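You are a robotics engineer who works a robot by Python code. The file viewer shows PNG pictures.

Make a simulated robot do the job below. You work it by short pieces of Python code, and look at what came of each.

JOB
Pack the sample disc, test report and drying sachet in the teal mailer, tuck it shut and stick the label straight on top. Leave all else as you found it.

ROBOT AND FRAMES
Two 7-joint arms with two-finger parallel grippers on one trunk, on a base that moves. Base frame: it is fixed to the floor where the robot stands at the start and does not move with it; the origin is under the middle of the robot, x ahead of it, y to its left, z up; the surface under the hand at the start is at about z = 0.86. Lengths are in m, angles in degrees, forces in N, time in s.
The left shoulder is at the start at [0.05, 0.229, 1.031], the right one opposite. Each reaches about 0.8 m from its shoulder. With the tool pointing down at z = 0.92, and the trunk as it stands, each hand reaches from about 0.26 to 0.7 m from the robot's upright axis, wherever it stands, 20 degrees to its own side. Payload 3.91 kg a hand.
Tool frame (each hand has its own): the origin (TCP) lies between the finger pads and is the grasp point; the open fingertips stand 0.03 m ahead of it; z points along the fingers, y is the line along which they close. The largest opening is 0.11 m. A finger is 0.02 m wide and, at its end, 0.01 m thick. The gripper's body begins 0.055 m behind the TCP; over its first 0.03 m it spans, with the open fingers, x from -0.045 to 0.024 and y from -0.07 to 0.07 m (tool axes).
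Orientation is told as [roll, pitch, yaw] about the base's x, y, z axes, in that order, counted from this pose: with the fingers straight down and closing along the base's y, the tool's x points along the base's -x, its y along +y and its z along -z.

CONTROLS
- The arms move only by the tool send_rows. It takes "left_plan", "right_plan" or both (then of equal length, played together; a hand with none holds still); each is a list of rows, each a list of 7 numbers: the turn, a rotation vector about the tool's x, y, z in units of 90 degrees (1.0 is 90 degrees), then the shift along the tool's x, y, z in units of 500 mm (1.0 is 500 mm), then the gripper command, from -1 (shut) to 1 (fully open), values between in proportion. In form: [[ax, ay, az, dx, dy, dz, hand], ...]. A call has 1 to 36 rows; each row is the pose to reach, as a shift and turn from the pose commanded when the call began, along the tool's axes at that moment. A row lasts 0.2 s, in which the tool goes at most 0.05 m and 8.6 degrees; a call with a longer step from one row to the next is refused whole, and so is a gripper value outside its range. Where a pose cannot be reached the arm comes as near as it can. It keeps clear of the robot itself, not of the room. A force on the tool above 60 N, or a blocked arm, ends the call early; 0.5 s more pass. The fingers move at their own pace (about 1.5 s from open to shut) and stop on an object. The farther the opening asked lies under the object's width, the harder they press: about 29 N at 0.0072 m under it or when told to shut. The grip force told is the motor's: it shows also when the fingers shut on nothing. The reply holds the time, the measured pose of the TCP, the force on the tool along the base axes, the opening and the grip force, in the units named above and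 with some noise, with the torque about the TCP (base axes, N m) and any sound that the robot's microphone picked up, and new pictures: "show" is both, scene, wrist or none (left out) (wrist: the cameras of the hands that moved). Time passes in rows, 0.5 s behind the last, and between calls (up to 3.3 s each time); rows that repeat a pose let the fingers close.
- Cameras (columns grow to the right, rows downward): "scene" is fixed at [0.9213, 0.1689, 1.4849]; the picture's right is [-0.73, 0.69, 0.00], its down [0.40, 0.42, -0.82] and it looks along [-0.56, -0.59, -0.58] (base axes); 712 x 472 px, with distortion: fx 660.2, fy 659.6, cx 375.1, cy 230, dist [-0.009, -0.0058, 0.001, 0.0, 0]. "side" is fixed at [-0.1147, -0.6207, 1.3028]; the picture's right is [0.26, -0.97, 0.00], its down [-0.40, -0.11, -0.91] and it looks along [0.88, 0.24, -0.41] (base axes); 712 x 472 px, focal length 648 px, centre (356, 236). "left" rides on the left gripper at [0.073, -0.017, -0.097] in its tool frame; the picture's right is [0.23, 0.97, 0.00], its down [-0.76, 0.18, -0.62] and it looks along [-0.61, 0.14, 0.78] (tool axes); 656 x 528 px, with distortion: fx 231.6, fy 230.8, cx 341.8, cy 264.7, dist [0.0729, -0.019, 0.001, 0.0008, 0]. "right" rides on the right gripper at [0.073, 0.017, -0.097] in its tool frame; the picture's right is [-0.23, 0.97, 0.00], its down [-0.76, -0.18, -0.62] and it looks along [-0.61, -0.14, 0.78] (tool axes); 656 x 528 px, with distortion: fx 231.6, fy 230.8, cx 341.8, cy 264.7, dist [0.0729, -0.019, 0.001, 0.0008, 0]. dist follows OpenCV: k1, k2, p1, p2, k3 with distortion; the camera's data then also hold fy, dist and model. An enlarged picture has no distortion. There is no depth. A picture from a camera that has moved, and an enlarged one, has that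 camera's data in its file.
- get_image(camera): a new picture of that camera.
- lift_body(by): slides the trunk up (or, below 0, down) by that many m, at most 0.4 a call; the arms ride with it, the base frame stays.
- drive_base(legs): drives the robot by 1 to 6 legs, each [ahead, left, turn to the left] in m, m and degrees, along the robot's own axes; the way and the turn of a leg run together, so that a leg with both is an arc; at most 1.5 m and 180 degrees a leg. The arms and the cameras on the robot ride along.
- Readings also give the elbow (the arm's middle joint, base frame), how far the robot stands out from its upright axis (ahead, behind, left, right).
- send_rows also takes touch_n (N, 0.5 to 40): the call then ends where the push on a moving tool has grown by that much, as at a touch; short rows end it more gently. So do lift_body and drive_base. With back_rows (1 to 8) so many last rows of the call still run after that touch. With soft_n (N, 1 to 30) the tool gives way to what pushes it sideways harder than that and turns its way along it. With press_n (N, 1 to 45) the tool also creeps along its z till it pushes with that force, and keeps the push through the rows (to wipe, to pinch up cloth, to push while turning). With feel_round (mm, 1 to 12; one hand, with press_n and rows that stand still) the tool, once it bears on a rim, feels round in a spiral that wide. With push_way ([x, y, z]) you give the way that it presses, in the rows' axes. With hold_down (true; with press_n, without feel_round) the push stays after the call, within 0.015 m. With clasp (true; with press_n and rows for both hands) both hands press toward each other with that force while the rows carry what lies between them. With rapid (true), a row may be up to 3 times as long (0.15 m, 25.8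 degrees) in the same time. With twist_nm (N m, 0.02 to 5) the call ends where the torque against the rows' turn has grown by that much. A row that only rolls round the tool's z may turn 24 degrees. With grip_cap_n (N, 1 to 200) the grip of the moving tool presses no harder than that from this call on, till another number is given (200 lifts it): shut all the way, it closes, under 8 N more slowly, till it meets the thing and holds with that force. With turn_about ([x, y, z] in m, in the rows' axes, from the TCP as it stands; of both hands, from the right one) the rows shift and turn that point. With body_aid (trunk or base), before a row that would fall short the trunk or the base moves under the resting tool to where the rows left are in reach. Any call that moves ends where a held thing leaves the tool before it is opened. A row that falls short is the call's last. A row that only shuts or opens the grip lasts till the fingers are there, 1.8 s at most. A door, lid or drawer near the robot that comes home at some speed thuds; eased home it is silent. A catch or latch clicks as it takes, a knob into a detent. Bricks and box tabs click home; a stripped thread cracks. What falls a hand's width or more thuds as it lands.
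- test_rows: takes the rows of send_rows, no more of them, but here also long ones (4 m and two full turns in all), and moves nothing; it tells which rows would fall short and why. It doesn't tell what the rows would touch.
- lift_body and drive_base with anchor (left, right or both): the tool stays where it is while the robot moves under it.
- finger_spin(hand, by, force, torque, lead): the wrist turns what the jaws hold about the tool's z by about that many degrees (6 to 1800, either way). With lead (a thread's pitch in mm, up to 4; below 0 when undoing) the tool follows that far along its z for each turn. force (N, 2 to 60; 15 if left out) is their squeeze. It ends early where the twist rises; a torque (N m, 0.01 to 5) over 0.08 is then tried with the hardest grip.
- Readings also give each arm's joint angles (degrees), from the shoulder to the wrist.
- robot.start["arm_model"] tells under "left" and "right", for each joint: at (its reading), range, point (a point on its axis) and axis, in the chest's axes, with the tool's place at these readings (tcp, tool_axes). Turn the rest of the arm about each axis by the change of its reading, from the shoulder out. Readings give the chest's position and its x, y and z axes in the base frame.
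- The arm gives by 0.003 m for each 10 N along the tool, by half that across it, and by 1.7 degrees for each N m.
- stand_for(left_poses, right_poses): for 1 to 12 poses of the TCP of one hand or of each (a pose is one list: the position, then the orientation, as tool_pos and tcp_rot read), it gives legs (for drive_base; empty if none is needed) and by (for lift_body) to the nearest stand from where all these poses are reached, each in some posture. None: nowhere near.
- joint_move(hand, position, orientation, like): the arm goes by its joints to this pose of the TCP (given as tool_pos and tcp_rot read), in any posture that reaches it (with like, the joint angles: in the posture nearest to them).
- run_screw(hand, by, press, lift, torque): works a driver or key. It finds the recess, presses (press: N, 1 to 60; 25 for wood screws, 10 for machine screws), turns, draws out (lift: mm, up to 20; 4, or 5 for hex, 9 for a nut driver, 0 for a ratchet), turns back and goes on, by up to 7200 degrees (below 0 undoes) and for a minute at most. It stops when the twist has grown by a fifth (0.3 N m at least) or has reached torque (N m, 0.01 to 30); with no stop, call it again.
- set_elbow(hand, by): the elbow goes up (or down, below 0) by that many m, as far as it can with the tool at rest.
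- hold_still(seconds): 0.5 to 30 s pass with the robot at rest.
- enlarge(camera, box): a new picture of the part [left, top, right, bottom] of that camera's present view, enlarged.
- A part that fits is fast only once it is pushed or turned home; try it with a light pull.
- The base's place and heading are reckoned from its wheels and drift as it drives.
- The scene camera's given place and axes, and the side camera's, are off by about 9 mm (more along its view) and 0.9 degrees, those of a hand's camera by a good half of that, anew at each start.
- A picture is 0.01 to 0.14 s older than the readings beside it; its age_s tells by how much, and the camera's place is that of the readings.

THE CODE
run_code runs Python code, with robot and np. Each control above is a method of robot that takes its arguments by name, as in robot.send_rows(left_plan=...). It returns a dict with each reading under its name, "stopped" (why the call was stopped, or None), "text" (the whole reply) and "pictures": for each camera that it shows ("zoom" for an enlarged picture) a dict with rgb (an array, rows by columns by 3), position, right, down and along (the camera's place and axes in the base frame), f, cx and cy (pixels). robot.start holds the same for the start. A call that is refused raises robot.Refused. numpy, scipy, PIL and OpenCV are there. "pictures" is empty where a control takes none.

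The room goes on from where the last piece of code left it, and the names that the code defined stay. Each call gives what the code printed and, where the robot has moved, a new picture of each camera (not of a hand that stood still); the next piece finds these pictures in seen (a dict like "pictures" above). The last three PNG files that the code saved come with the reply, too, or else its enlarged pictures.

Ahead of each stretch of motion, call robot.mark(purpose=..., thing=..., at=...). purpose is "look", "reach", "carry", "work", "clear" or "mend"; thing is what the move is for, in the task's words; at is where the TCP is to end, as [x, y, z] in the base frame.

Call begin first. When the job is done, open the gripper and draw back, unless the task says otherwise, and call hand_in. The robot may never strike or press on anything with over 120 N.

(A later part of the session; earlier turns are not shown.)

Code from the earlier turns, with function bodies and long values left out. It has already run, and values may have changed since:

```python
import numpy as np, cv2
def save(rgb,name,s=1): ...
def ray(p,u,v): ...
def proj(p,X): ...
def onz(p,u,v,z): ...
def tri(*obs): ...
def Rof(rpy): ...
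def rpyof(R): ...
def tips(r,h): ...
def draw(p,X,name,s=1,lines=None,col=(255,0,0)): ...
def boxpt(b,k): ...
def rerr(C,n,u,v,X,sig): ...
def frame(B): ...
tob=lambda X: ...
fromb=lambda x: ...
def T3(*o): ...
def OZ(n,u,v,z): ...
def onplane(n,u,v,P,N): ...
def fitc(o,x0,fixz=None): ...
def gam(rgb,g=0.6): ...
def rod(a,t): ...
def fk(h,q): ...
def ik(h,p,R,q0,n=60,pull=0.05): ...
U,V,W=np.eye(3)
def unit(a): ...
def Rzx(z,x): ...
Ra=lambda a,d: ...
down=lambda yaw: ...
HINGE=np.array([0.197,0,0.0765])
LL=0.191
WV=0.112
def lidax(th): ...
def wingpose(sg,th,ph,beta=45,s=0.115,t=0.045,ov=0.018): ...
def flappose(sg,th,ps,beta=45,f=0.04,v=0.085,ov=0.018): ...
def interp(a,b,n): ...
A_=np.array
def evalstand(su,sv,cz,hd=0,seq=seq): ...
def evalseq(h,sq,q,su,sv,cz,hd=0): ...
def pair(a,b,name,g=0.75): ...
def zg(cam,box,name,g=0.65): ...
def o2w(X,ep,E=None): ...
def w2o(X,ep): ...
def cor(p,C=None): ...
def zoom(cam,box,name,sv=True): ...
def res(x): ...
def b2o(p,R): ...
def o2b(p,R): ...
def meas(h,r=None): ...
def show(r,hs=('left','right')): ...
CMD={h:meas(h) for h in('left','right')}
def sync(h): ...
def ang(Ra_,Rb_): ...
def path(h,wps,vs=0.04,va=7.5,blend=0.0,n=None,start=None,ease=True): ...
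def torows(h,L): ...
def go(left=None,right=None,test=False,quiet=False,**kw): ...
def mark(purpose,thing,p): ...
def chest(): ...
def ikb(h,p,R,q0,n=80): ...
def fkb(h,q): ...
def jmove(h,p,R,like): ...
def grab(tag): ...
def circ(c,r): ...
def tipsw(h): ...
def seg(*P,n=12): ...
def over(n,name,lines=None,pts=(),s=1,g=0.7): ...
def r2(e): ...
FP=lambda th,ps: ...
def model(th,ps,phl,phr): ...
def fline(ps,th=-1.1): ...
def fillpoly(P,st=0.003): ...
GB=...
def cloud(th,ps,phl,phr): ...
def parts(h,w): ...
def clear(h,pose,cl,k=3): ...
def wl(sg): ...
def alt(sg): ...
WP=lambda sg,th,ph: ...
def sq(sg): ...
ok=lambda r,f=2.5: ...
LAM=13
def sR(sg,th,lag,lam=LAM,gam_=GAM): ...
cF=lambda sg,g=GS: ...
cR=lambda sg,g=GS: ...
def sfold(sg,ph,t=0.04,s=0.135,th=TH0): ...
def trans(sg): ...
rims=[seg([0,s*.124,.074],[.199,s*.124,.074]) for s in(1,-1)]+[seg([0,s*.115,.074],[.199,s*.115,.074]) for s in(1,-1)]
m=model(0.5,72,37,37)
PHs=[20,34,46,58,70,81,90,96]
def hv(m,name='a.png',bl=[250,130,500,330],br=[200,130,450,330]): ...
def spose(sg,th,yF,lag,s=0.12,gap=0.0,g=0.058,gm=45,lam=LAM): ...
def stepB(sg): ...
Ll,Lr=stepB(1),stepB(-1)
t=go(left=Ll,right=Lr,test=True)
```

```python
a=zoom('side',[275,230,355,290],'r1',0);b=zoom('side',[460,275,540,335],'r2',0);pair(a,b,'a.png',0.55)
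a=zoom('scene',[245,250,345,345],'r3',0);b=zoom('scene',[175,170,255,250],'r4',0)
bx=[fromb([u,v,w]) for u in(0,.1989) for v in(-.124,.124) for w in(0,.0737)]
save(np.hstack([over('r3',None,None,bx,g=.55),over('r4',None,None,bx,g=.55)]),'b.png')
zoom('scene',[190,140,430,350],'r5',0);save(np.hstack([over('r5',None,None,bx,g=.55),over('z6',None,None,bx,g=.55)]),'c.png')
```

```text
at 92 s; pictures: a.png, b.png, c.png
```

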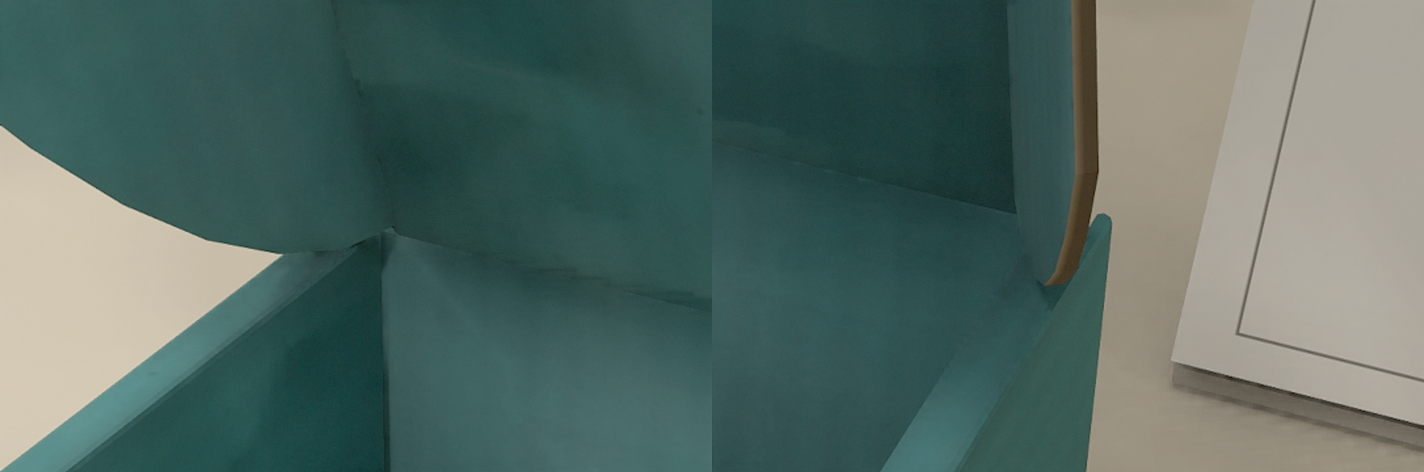

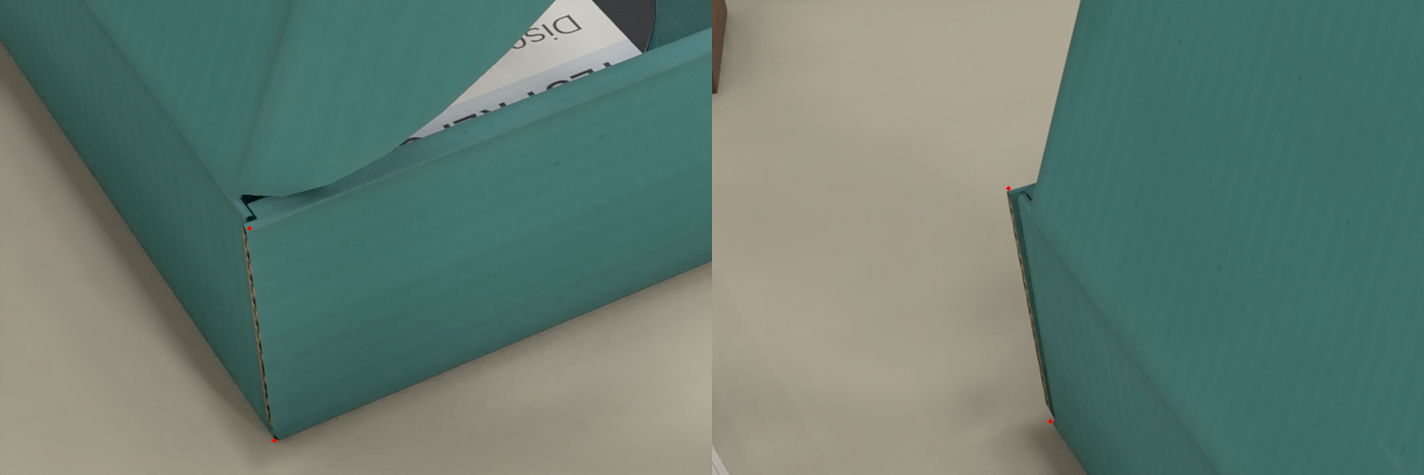

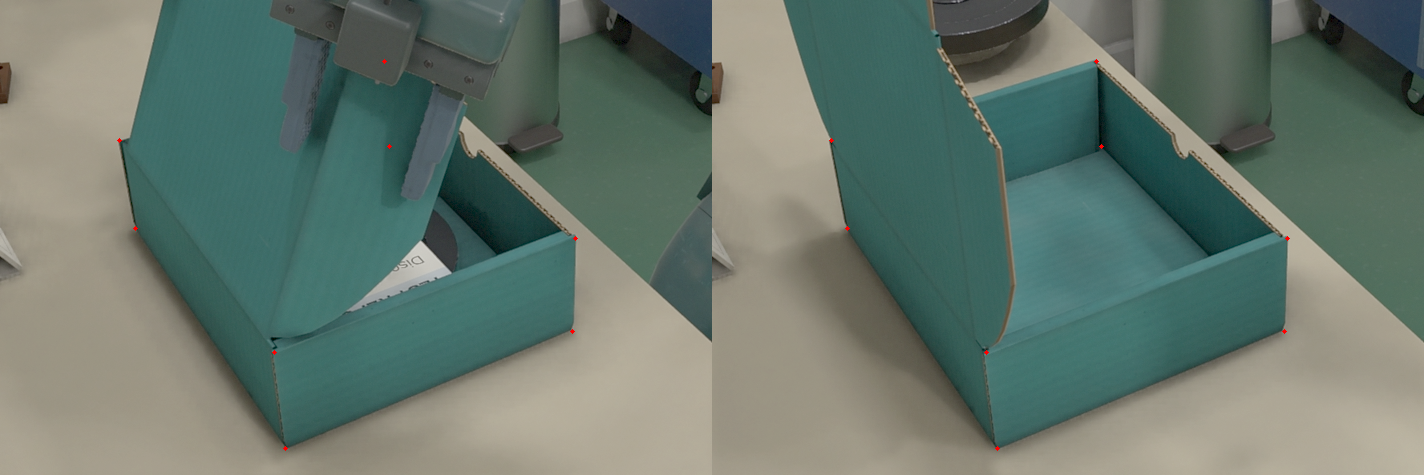

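```python
def stepC(sg): return [spose(sg,th,y,lag,s) for th,y,lag,s in[(20.5,0.020,12,0.12),(17.5,0.017,12.5,0.121),(15,0.012,13,0.122),(13.5,0.006,13,0.123),(13,0.0,13,0.123),(13,-0.0055,13,0.123)]]
Ll,Lr=stepC(1),stepC(-1)
print(clear('left',Ll[-1],cloud(13,66,97,97),6))
mark('work',"mailer's lid and wings",Lr[-1][0]);r=go(left=Ll,right=Lr)
zoom('side',[215,80,550,370],'q1',0);over('q1','b.png',model(13,66,97,97),s=2)
a=zoom('side',[275,230,355,290],'r1',0);b=zoom('side',[460,275,540,335],'r2',0);pair(a,b,'a.png',0.55)
```

```text
[(-2.1, 'tip+', 'wl'), (0.5, 'tip-', 'lid'), (1.8, 'fin+', 'wl'), (3.8, 'body', 'flap'), (4.6, 'fin-', 'lid'), (8.0, 'body', 'lid')]
t 93.4 stopped: None
left box [0.1554 0.1004 0.2181] z [ 0.002 -0.221 -0.975] x [-0.707 -0.69   0.155] F [1.1 2.7 0.6] T [ 0.09 -0.03 -0.08] w 0.0572 g 0.9 q [107  24 -89  73 -69  92 -84]
right box [ 0.1555 -0.1004  0.22  ] z [ 0.003  0.215 -0.977] x [-0.709  0.689  0.15 ] F [-0.2 -2.4 -2.2] T [-0.1  -0.08  0.1 ] w 0.058 g 0.8 q [102  30 -80  76 -75  98 -84]
  | left joints allow a turn about the tool's z of: [90.0, -280.0]
  | right joints allow a turn about the tool's z of: [280.0, -90.0]
at 93 s; pictures: scene, right, left, side, b.png, a.png
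```

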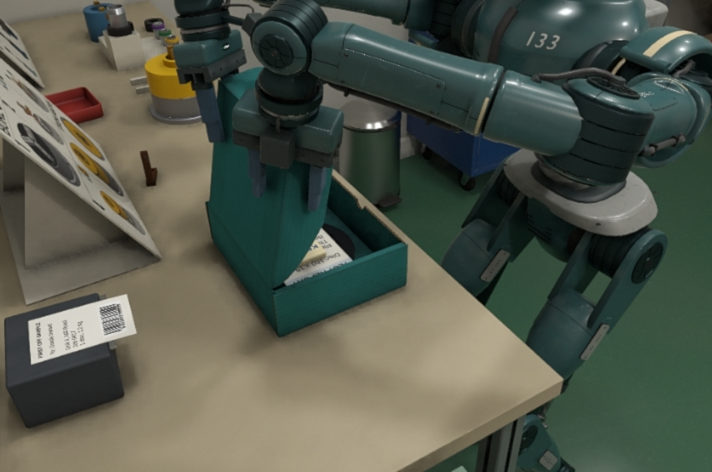

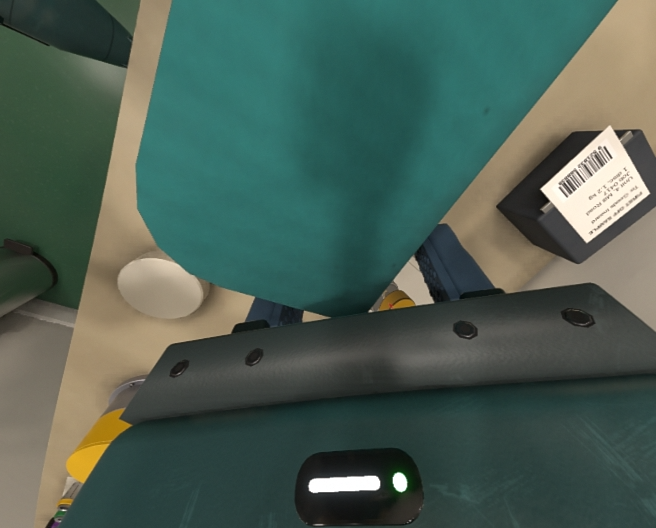

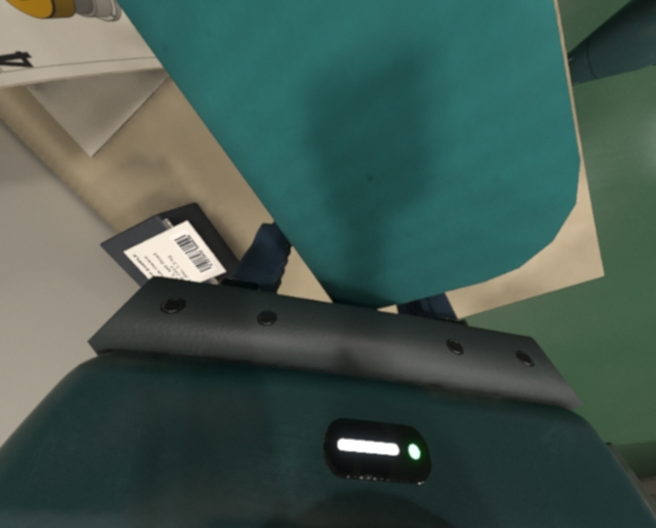

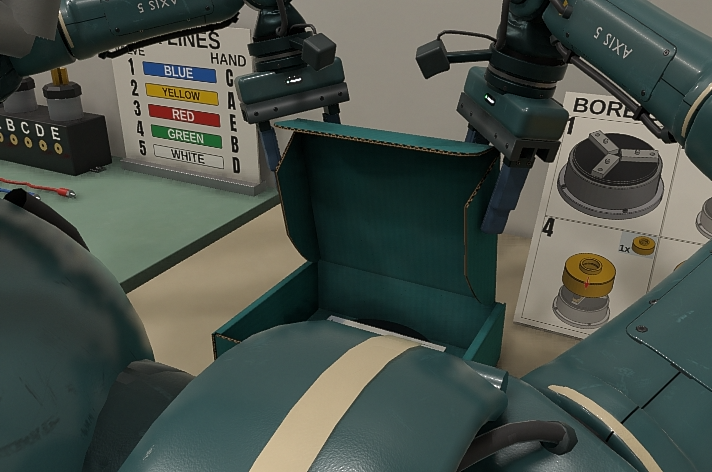

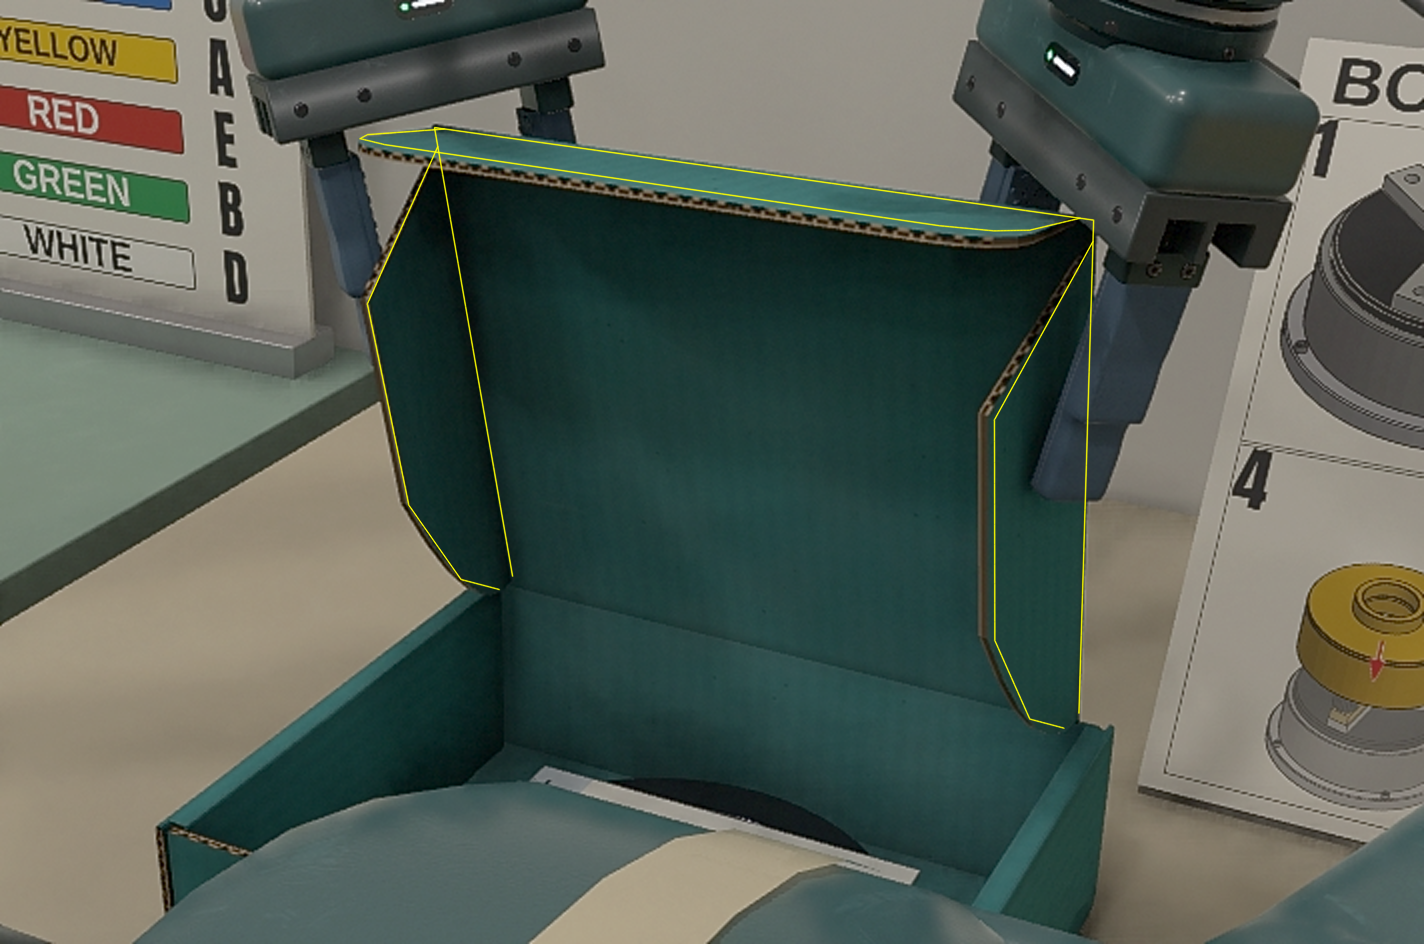

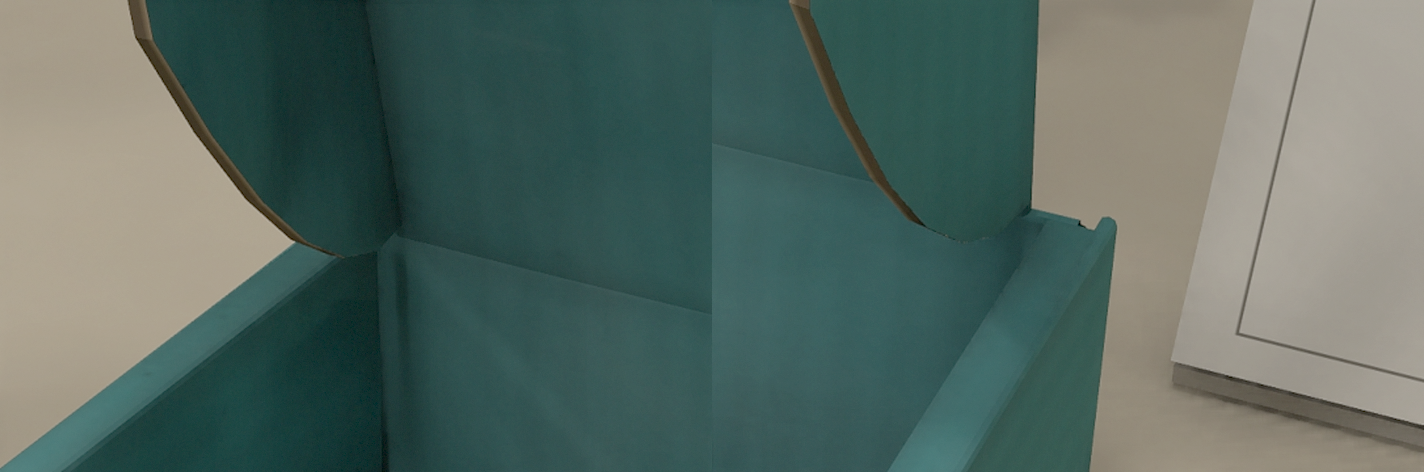

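```python
THs=[15,19,23,27,31,35,39,43,47,51,55,58,60]
def stepD(sg): return [spose(sg,th,-0.004,13+15*(th-13)/47,0.123) for th in THs]
Ll,Lr=stepD(1),stepD(-1)
print(clear('left',Ll[-1],cloud(60,68,96,96),6))
t=go(left=Ll,right=Lr,test=True)
if 'every row' in t['text']:
    mark('work',"mailer's lid and wings",Lr[-1][0]);r=go(left=Ll[:4],right=Lr[:4])
    if ok(r,5.5): r=go(left=Ll[4:],right=Lr[4:])
    zoom('side',[195,170,530,420],'q1',0);over('q1','b.png',model(60,68,96,96),s=2)
    zoom('scene',[190,140,430,350],'r5',0);over('r5','a.png',None,bx,g=.55,s=2)
```

```text
[(-1.4, 'tip+', 'wl'), (-0.2, 'tip-', 'lid'), (2.2, 'fin+', 'wl'), (10.2, 'fin-', 'lid'), (12.2, 'fin+', 'lid'), (12.8, 'fb+', 'lid')]
13 every row is in reach
t 94.7 stopped: None
left box [0.1253 0.1015 0.2059] z [ 0.17  -0.221 -0.96 ] x [-0.722 -0.691  0.031] F [2.  4.2 0.4] T [ 0.13 -0.08  0.08] w 0.0578 g 1.7 q [108  31 -90  92 -77  83 -74]
right box [ 0.1234 -0.1015  0.2081] z [ 0.163  0.219 -0.962] x [-0.723  0.69   0.035] F [-1.3 -3.4 -0.8] T [-0.07  0.03  0.  ] w 0.0579 g 0.8 q [101  38 -80  95 -81  90 -76]
  | left joints allow a turn about the tool's z of: [90.0, -270.0]
  | right joints allow a turn about the tool's z of: [250.0, -90.0]
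t 96.9 stopped: None
left box [0.0669 0.1011 0.1511] z [ 0.526 -0.227 -0.82 ] x [-0.68  -0.692 -0.244] F [1.1 2.7 1.9] T [-0.03 -0.16  0.11] w 0.0579 g 1.7 q [ 108   41  -97  126 -108   70  -49]
right box [ 0.0646 -0.1013  0.153 ] z [ 0.517  0.219 -0.827] x [-0.683  0.688 -0.245] F [ 0.  -1.  -1.2] T [-0.09 -0.04  0.04] w 0.0577 g 0.8 q [  98   50  -85  128 -108   77  -57]
  | left joints allow a turn about the tool's z of: [130.0, -230.0]
  | right joints allow a turn about the tool's z of: [250.0, -120.0]
at 97 s; pictures: scene, right, left, side, b.png, a.png
```

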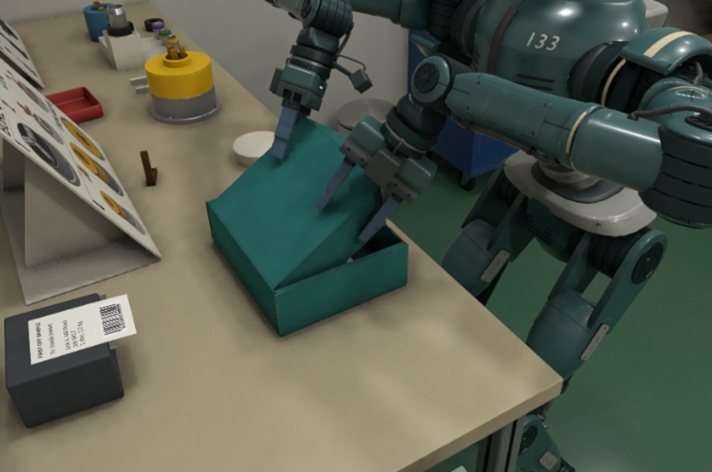

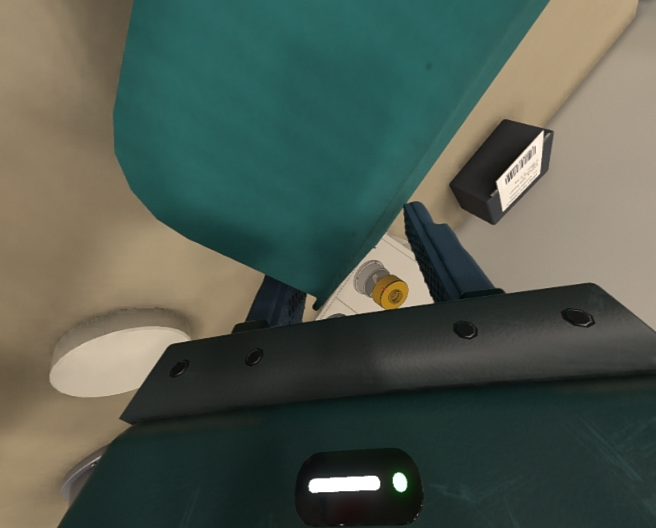

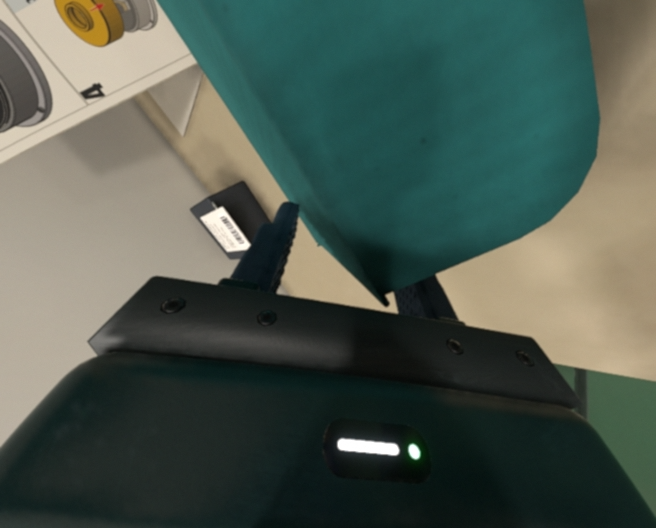

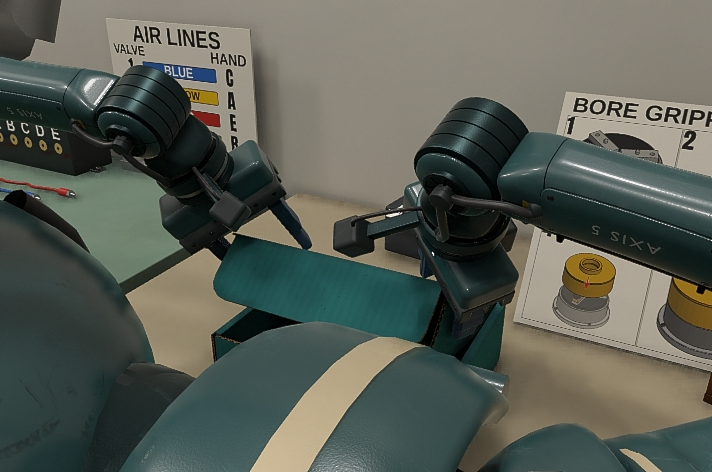

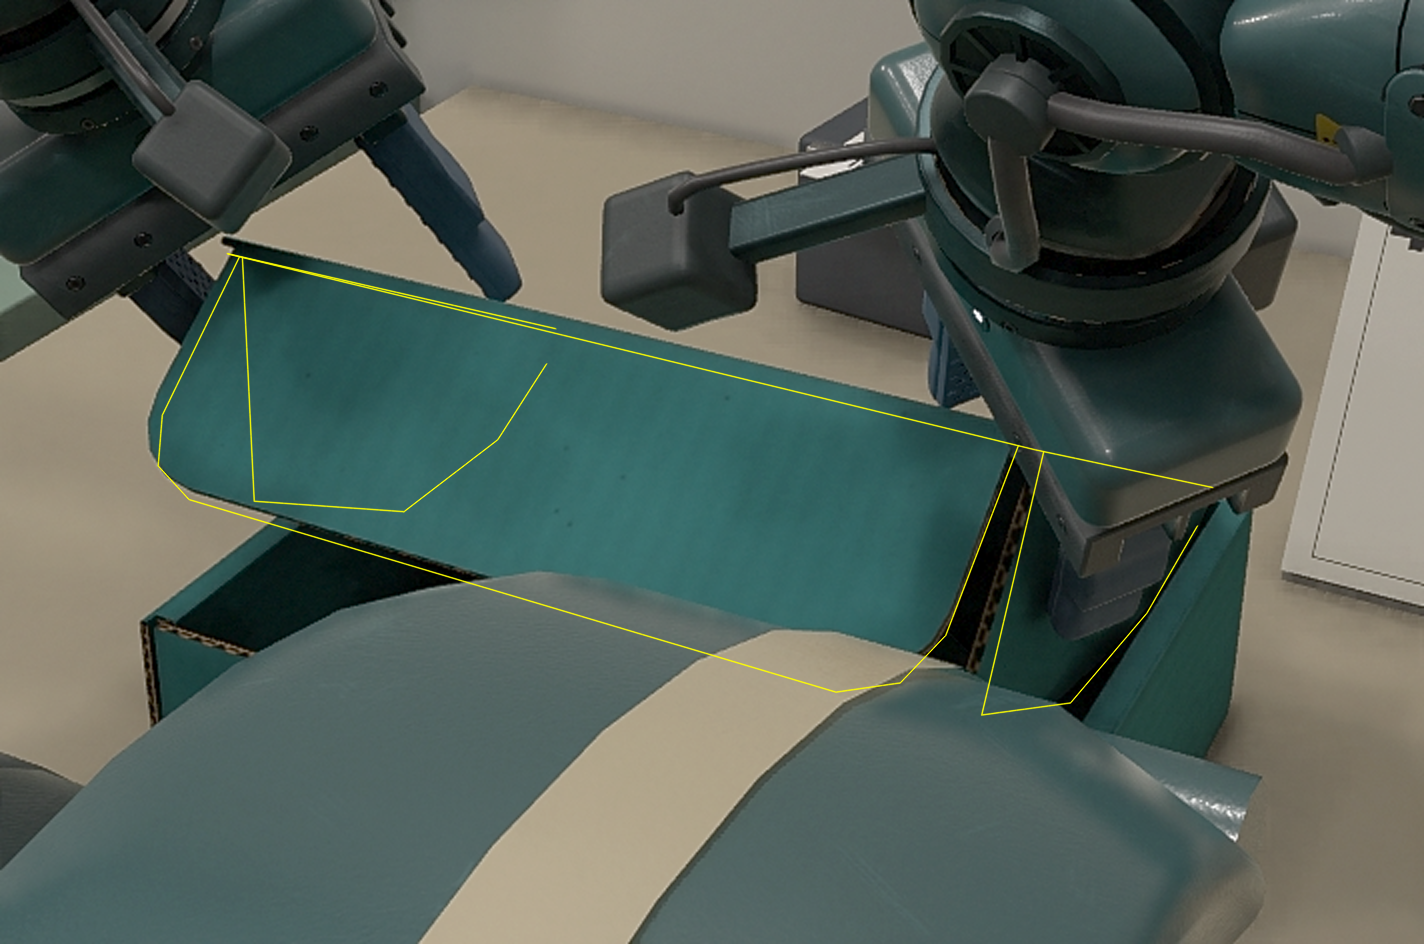

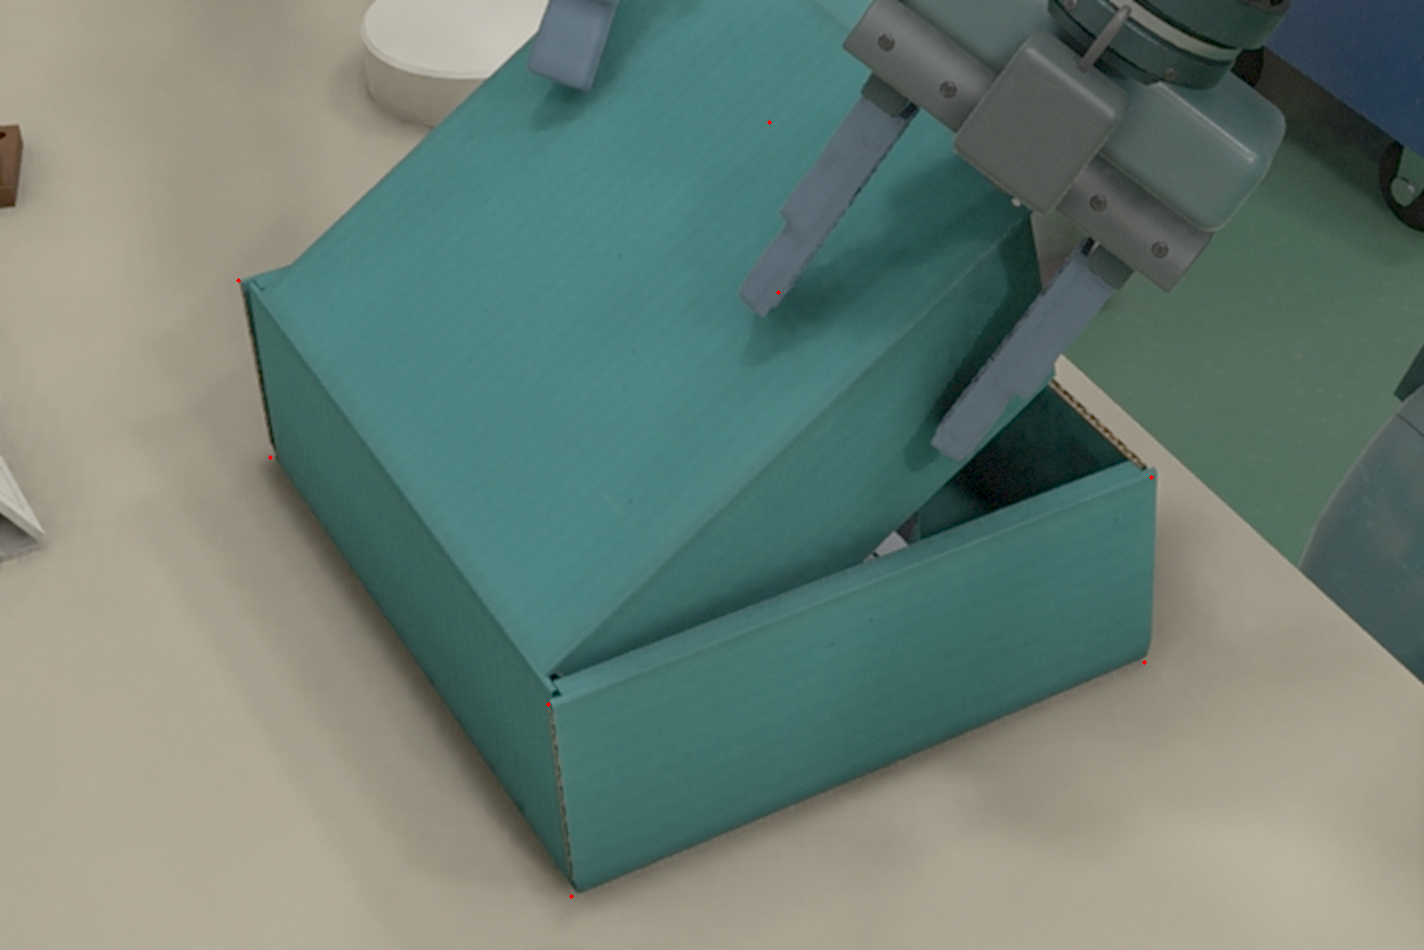

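```python
DU=-0.002;HINGE=A_([0.197+DU,0,0.0765]);GB0=GB.copy();GB=GB0+[DU,0,0]
RL=CMD['left'][1].copy();rcL=CMD['left'][0]+RL@cR(1,0.058);print('left rear corner',rcL)
def lpose(th,g=0.095,th0=59.5): return HINGE+Ra(V,-(th-th0))@(rcL-HINGE)-RL@cR(1,g),RL,g
RF=sR(-1,18,0,13,45)
def fpose(th,ps,gap=0.0,f=0.043,v=-0.04):
    S_,N_=lidax(th);a=np.radians(ps);F_=S_*np.cos(a)+N_*np.sin(a);O_=S_*np.sin(a)-N_*np.cos(a)
    K=A_([[sx*.008,sy*.008,.028] for sx in(1,-1) for sy in(1,-1)])@RF.T
    k=K[np.argmax(K[:,0])];p=HINGE+LL*S_+f*F_+v*V-k
    return p+O_*(k@O_-(K@O_).min()+0.003+gap),RF,0.0
pR,RR_=CMD['right']
Lr=path('right',[(pR+[0,-0.014,0.006],RR_,0.058,2),(pR+[-0.02,-0.018,0.075],RF,0.058),(fpose(60,66,0.04)[0]+[0,-0.015,0.005],RF,0.0),fpose(60,66,0.008)+(1.5,)],vs=0.03,blend=1.2)
Ll=[lpose(59.5,g) for g in(0.066,0.076,0.086,0.095)]
for l in Lr: print(l[0],round(l[2],3),clear('right',l,cloud(59.5,66,90,90),2))
for th,ps in[(60,66),(62,85),(64,107),(74,106)]:
    a,b=lpose(th),fpose(th,ps);cl=cloud(th,ps,90,90)
    print(th,ps,b[0],clear('right',b,cl,3),clear('left',a,cl,3),'cams',a[0]+a[1]@[.083,-.018,-.111],b[0]+b[1]@[.083,.018,-.111])
print(clear('left',lpose(90),cloud(90,90,90,90),5),clear('left',lpose(92),cloud(92,90,90,90),5))
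go(left=Ll+[Ll[-1]]*(len(Lr)-4)+[lpose(64),lpose(74),lpose(91)],right=Lr+[fpose(64,107),fpose(74,106),fpose(74,106,0.04)],test=True);
```

```text
left rear corner [0.0912 0.068  0.1393]
[ 0.0675 -0.1059  0.1529] 0.058 [(-0.4, 'tip-', 'wr'), (1.5, 'tip+', 'lid')]
[ 0.0648 -0.1146  0.1654] 0.058 [(7.6, 'tip-', 'wr'), (9.6, 'tip+', 'lid')]
[ 0.0574 -0.1168  0.1914] 0.058 [(9.6, 'tip-', 'wr'), (13.2, 'tip-', 'lid')]
[ 0.0487 -0.1175  0.2168] 0.057 [(11.1, 'tip-', 'lid'), (12.4, 'tip-', 'wr')]
[ 0.0298 -0.1083  0.2226] 0.047 [(13.8, 'tip-', 'lid'), (15.5, 'tip-', 'flap')]
[ 0.0057 -0.0941  0.2185] 0.033 [(19.0, 'tip-', 'flap'), (20.7, 'tip-', 'lid')]
[-0.0183 -0.0798  0.2143] 0.019 [(27.5, 'tip+', 'flap'), (27.8, 'tip+', 'lid')]
[-0.0409 -0.0659  0.2097] 0.005 [(37.2, 'tip+', 'flap'), (38.1, 'tip-', 'flap')]
[-0.0433 -0.0563  0.1986] 0.0 [(29.7, 'tip+', 'flap'), (30.3, 'tip-', 'flap')]
[-0.0345 -0.0492  0.1841] 0.0 [(12.7, 'tip+', 'flap'), (13.5, 'tip-', 'flap')]
[-0.0309 -0.0463  0.1781] 0.0 [(5.8, 'tip+', 'flap'), (6.5, 'tip-', 'flap')]
60 66 [-0.0262 -0.0463  0.1716] [(-0.8, 'tip+', 'flap'), (-0.1, 'tip-', 'flap'), (21.5, 'fin+', 'flap')] [(-0.4, 'tip-', 'lid'), (10.2, 'fin-', 'lid'), (13.3, 'body', 'lid')] cams [-0.0474  0.0689  0.2213] [-0.1083 -0.0017  0.2755]
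62 85 [-0.0188 -0.0463  0.1542] [(-1.2, 'tip+', 'flap'), (1.8, 'tip-', 'flap'), (15.6, 'fin+', 'flap')] [(-0.4, 'tip-', 'lid'), (11.0, 'fin-', 'lid'), (14.2, 'tip+', 'box')] cams [-0.0495  0.0689  0.2176] [-0.1009 -0.0017  0.2581]
64 107 [-0.0056 -0.0463  0.1407] [(-0.7, 'tip+', 'flap'), (3.9, 'tip-', 'flap'), (6.7, 'fin+', 'flap')] [(-0.5, 'tip-', 'lid'), (11.4, 'tip+', 'box'), (11.7, 'fin-', 'lid')] cams [-0.0515  0.0689  0.2139] [-0.0876 -0.0017  0.2446]
74 106 [-0.0108 -0.0463  0.1086] [(-0.6, 'tip+', 'flap'), (3.1, 'fin+', 'flap'), (3.6, 'tip-', 'box')] [(-0.5, 'tip-', 'lid'), (8.8, 'tip+', 'box'), (15.0, 'fin-', 'lid')] cams [-0.0593  0.0689  0.1942] [-0.0929 -0.0017  0.2125]
[(-0.6, 'tip-', 'lid'), (8.8, 'tip+', 'box'), (14.5, 'fin+', 'box'), (19.4, 'tip+', 'wl'), (19.5, 'fin-', 'lid')] [(-0.6, 'tip-', 'lid'), (9.8, 'tip+', 'box'), (13.9, 'fin+', 'box'), (19.6, 'tip+', 'wl'), (20.0, 'fin-', 'lid')]
14 every row is in reach
at 97 s; pictures: scene, side
```

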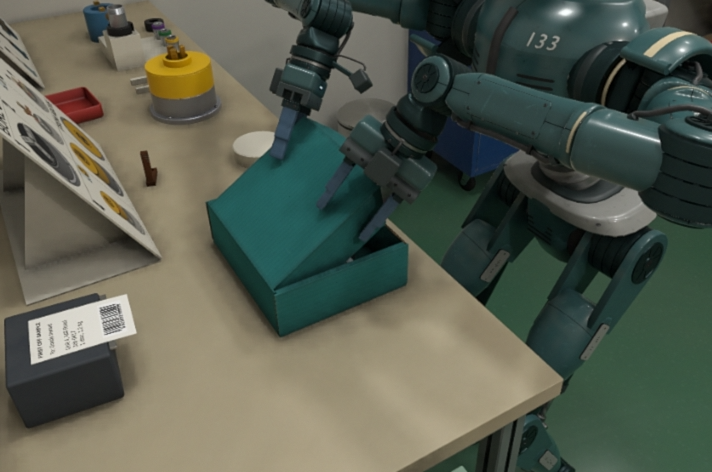

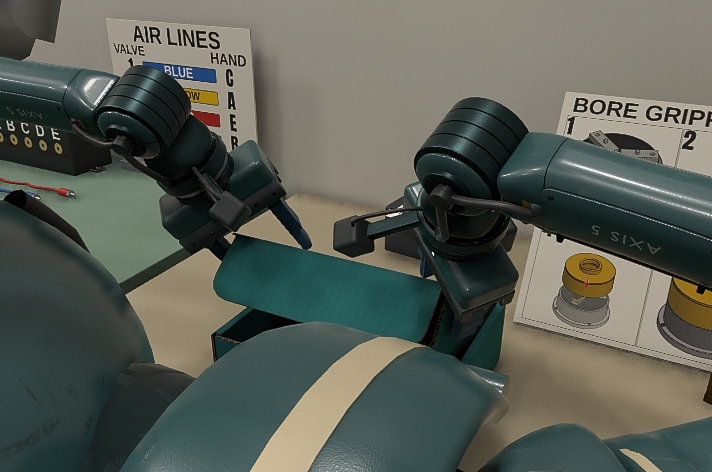

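```python
mark('reach',"mailer's tuck flap",Lr[-1][0]);r=go(left=Ll,right=Lr)
def look(th,ps):
    zoom('side',[195,200,530,420],'q1',0);over('q1','b.png',model(th,ps,90,90)[:2],s=2)
    zoom('scene',[190,140,430,350],'r5',0);over('r5','a.png',model(th,ps,90,90)[:3],bx,g=.55,s=2)
look(59.5,66)
```

```text
t 99.5 stopped: None
left box [0.0586 0.1142 0.1415] z [ 0.524 -0.224 -0.822] x [-0.678 -0.693 -0.244] F [ 0.7 -2.2  1.8] T [-0.1  -0.04  0.01] w 0.0955 g 2.0 q [ 107   44  -98  128 -110   69  -49]
right box [-0.0337 -0.0494  0.1777] z [ 0.306  0.223 -0.925] x [-0.722  0.687 -0.073] F [-0.2  0.5  0.8] T [ 0.01 -0.03 -0.04] w 0.0001 g 22.5 q [105  39 -81 133 -88  84 -40]
  | left joints allow a turn about the tool's z of: [130.0, -230.0]
  | right joints allow a turn about the tool's z of: [210.0, -130.0]
at 99 s; pictures: scene, right, left, side, b.png, a.png
```

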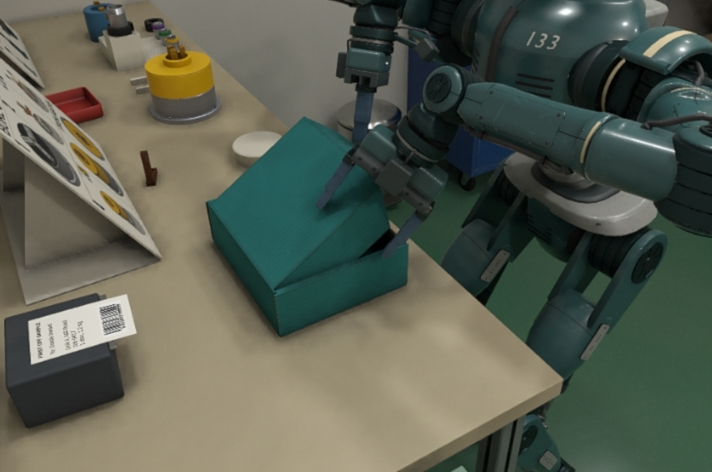

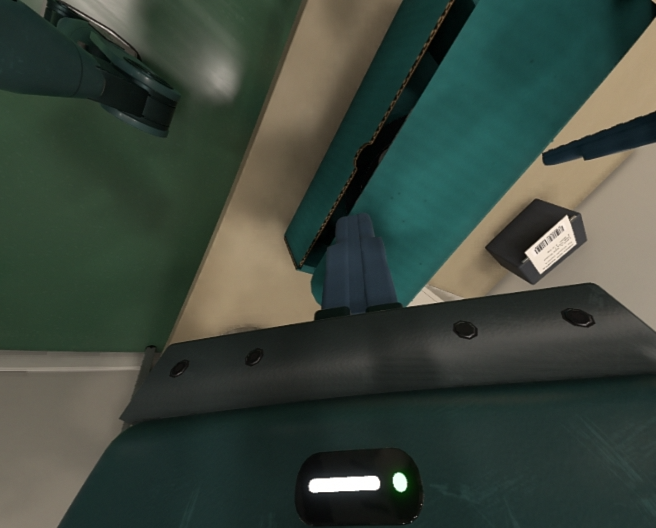

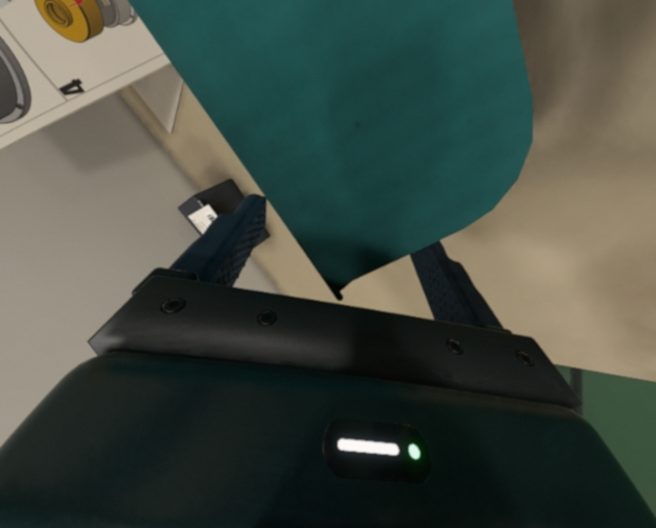

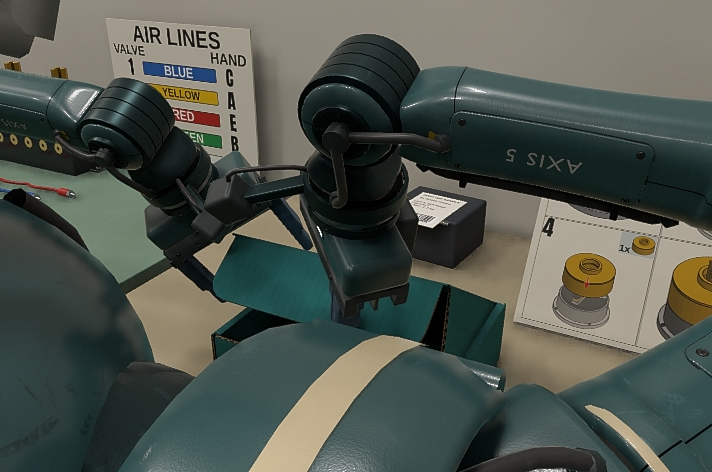

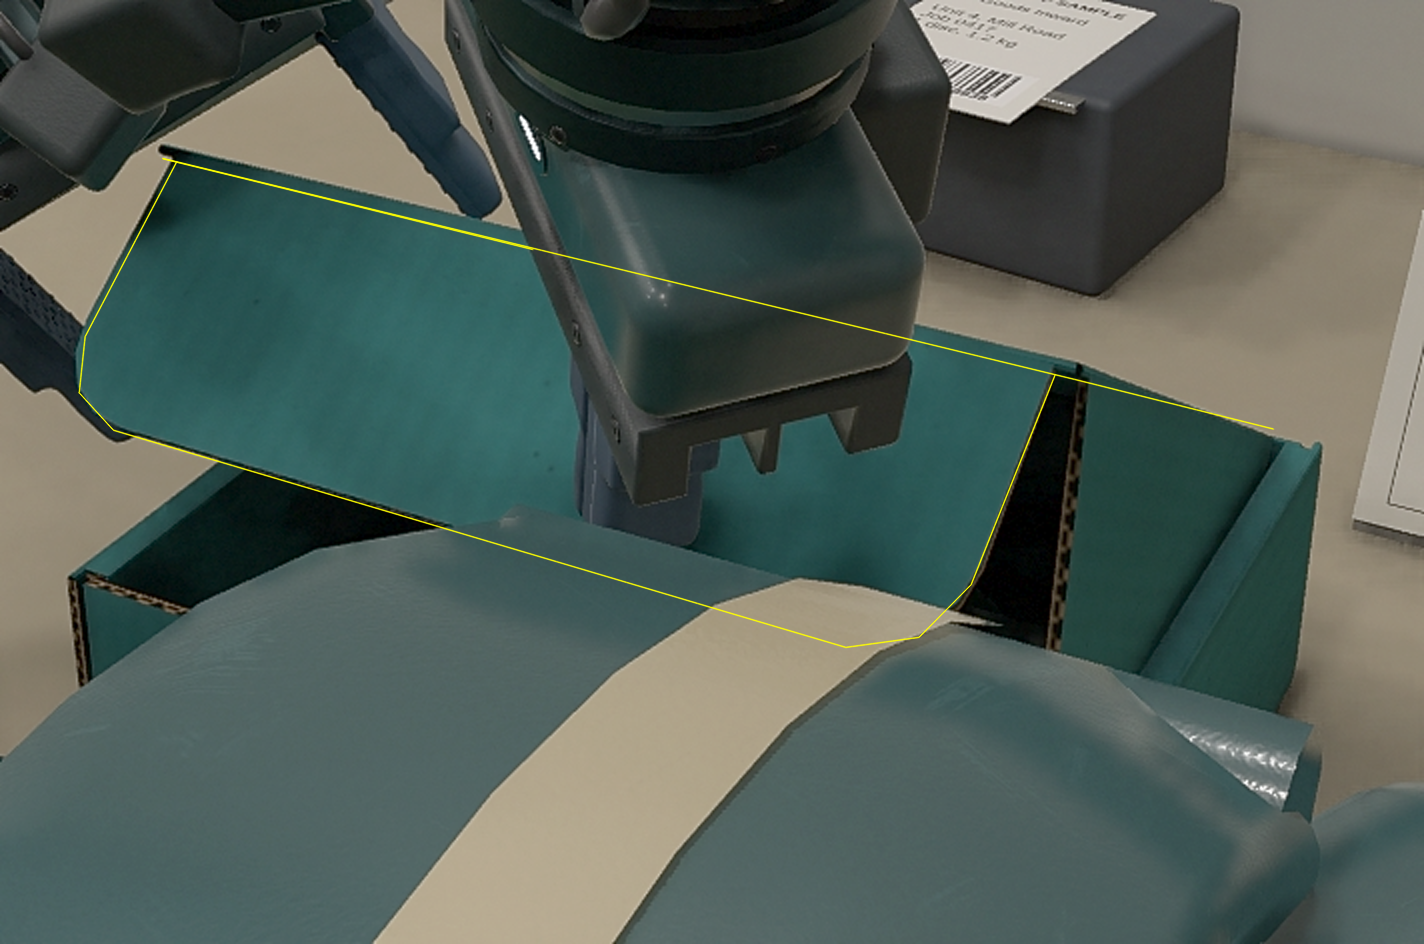

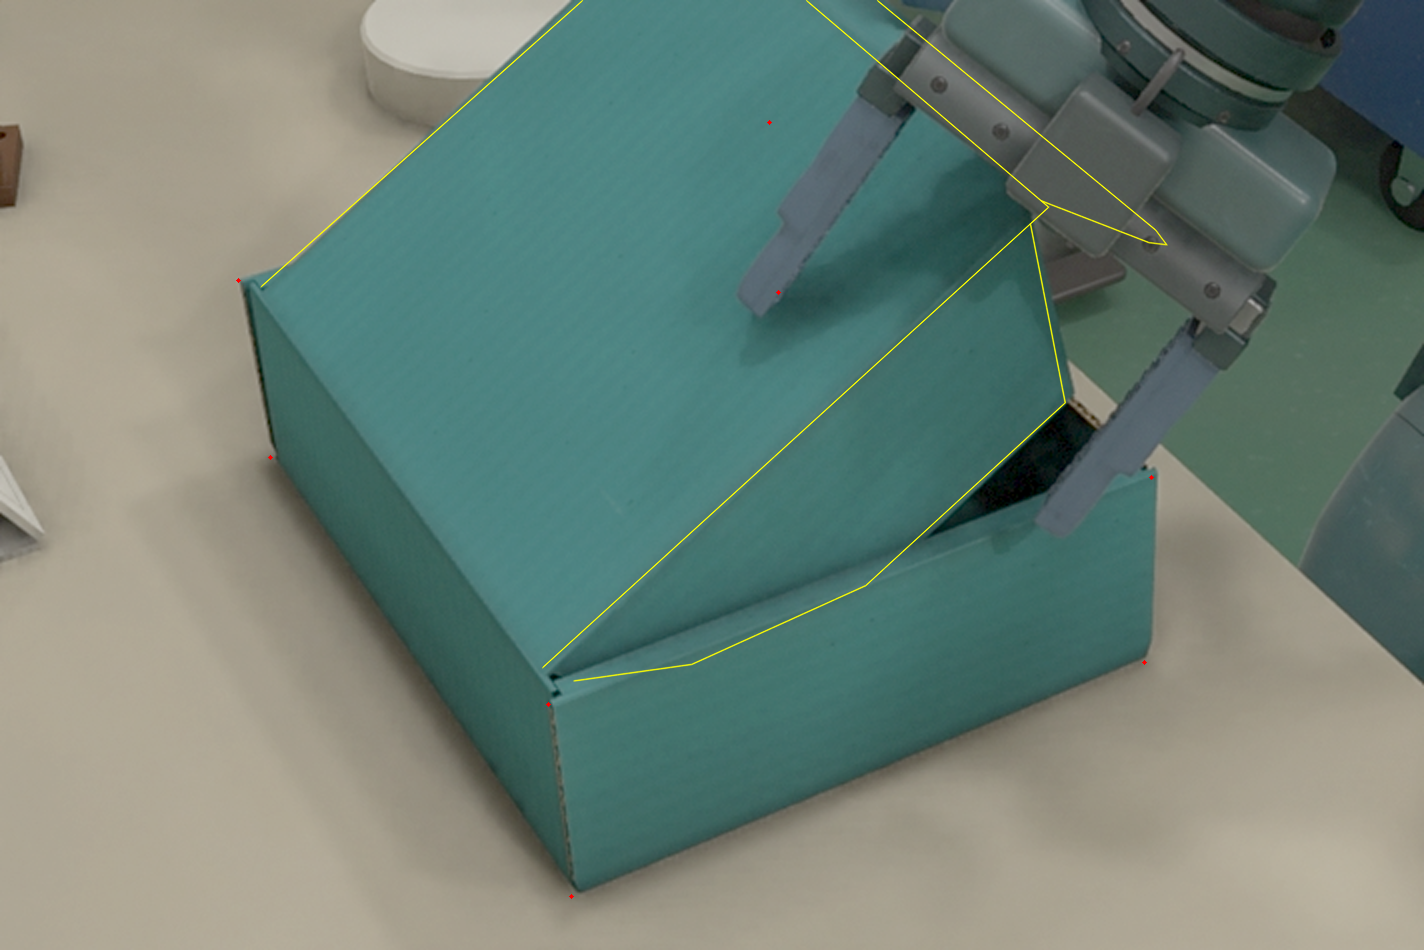

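```python
CMD['right']=(CMD['right'][0]+[-0.002,-0.002,0],CMD['right'][1])
SQ=[(60,67),(60.5,76),(61.5,85),(63,94),(64.5,102),(66,106),(67.5,107)]
mark('work',"mailer's tuck flap",fpose(74,106)[0])
r=go(left=[lpose(a) for a,b in SQ],right=[fpose(a,b) for a,b in SQ])
look(67.5,107)
def rlook(th,ps):
    zoom('right',[200,0,656,340],'q3',0);over('q3','c.png',[model(th,ps,90,90)[1][30:],seg([DU+0.003,-.12,.074],[DU+0.003,.08,.074])],g=.55,s=2)
rlook(67.5,107)
```

```text
t 101.2 stopped: None
left box [0.0491 0.1133 0.1255] z [ 0.521 -0.224 -0.824] x [-0.68  -0.692 -0.242] F [ 0.3 -0.6  0.2] T [0.01 0.   0.07] w 0.0954 g 0.1 q [ 105   44  -99  130 -113   69  -47]
right box [-0.0062 -0.0465  0.1303] z [ 0.304  0.221 -0.927] x [-0.722  0.687 -0.073] F [-2.4 -0.5  2.1] T [0.   0.04 0.02] w 0.0001 g 22.6 q [100  39 -87 131 -97  80 -43]
  | left joints allow a turn about the tool's z of: [130.0, -250.0]
  | right joints allow a turn about the tool's z of: [220.0, -130.0]
at 101 s; pictures: scene, right, left, side, b.png, a.png, c.png
```

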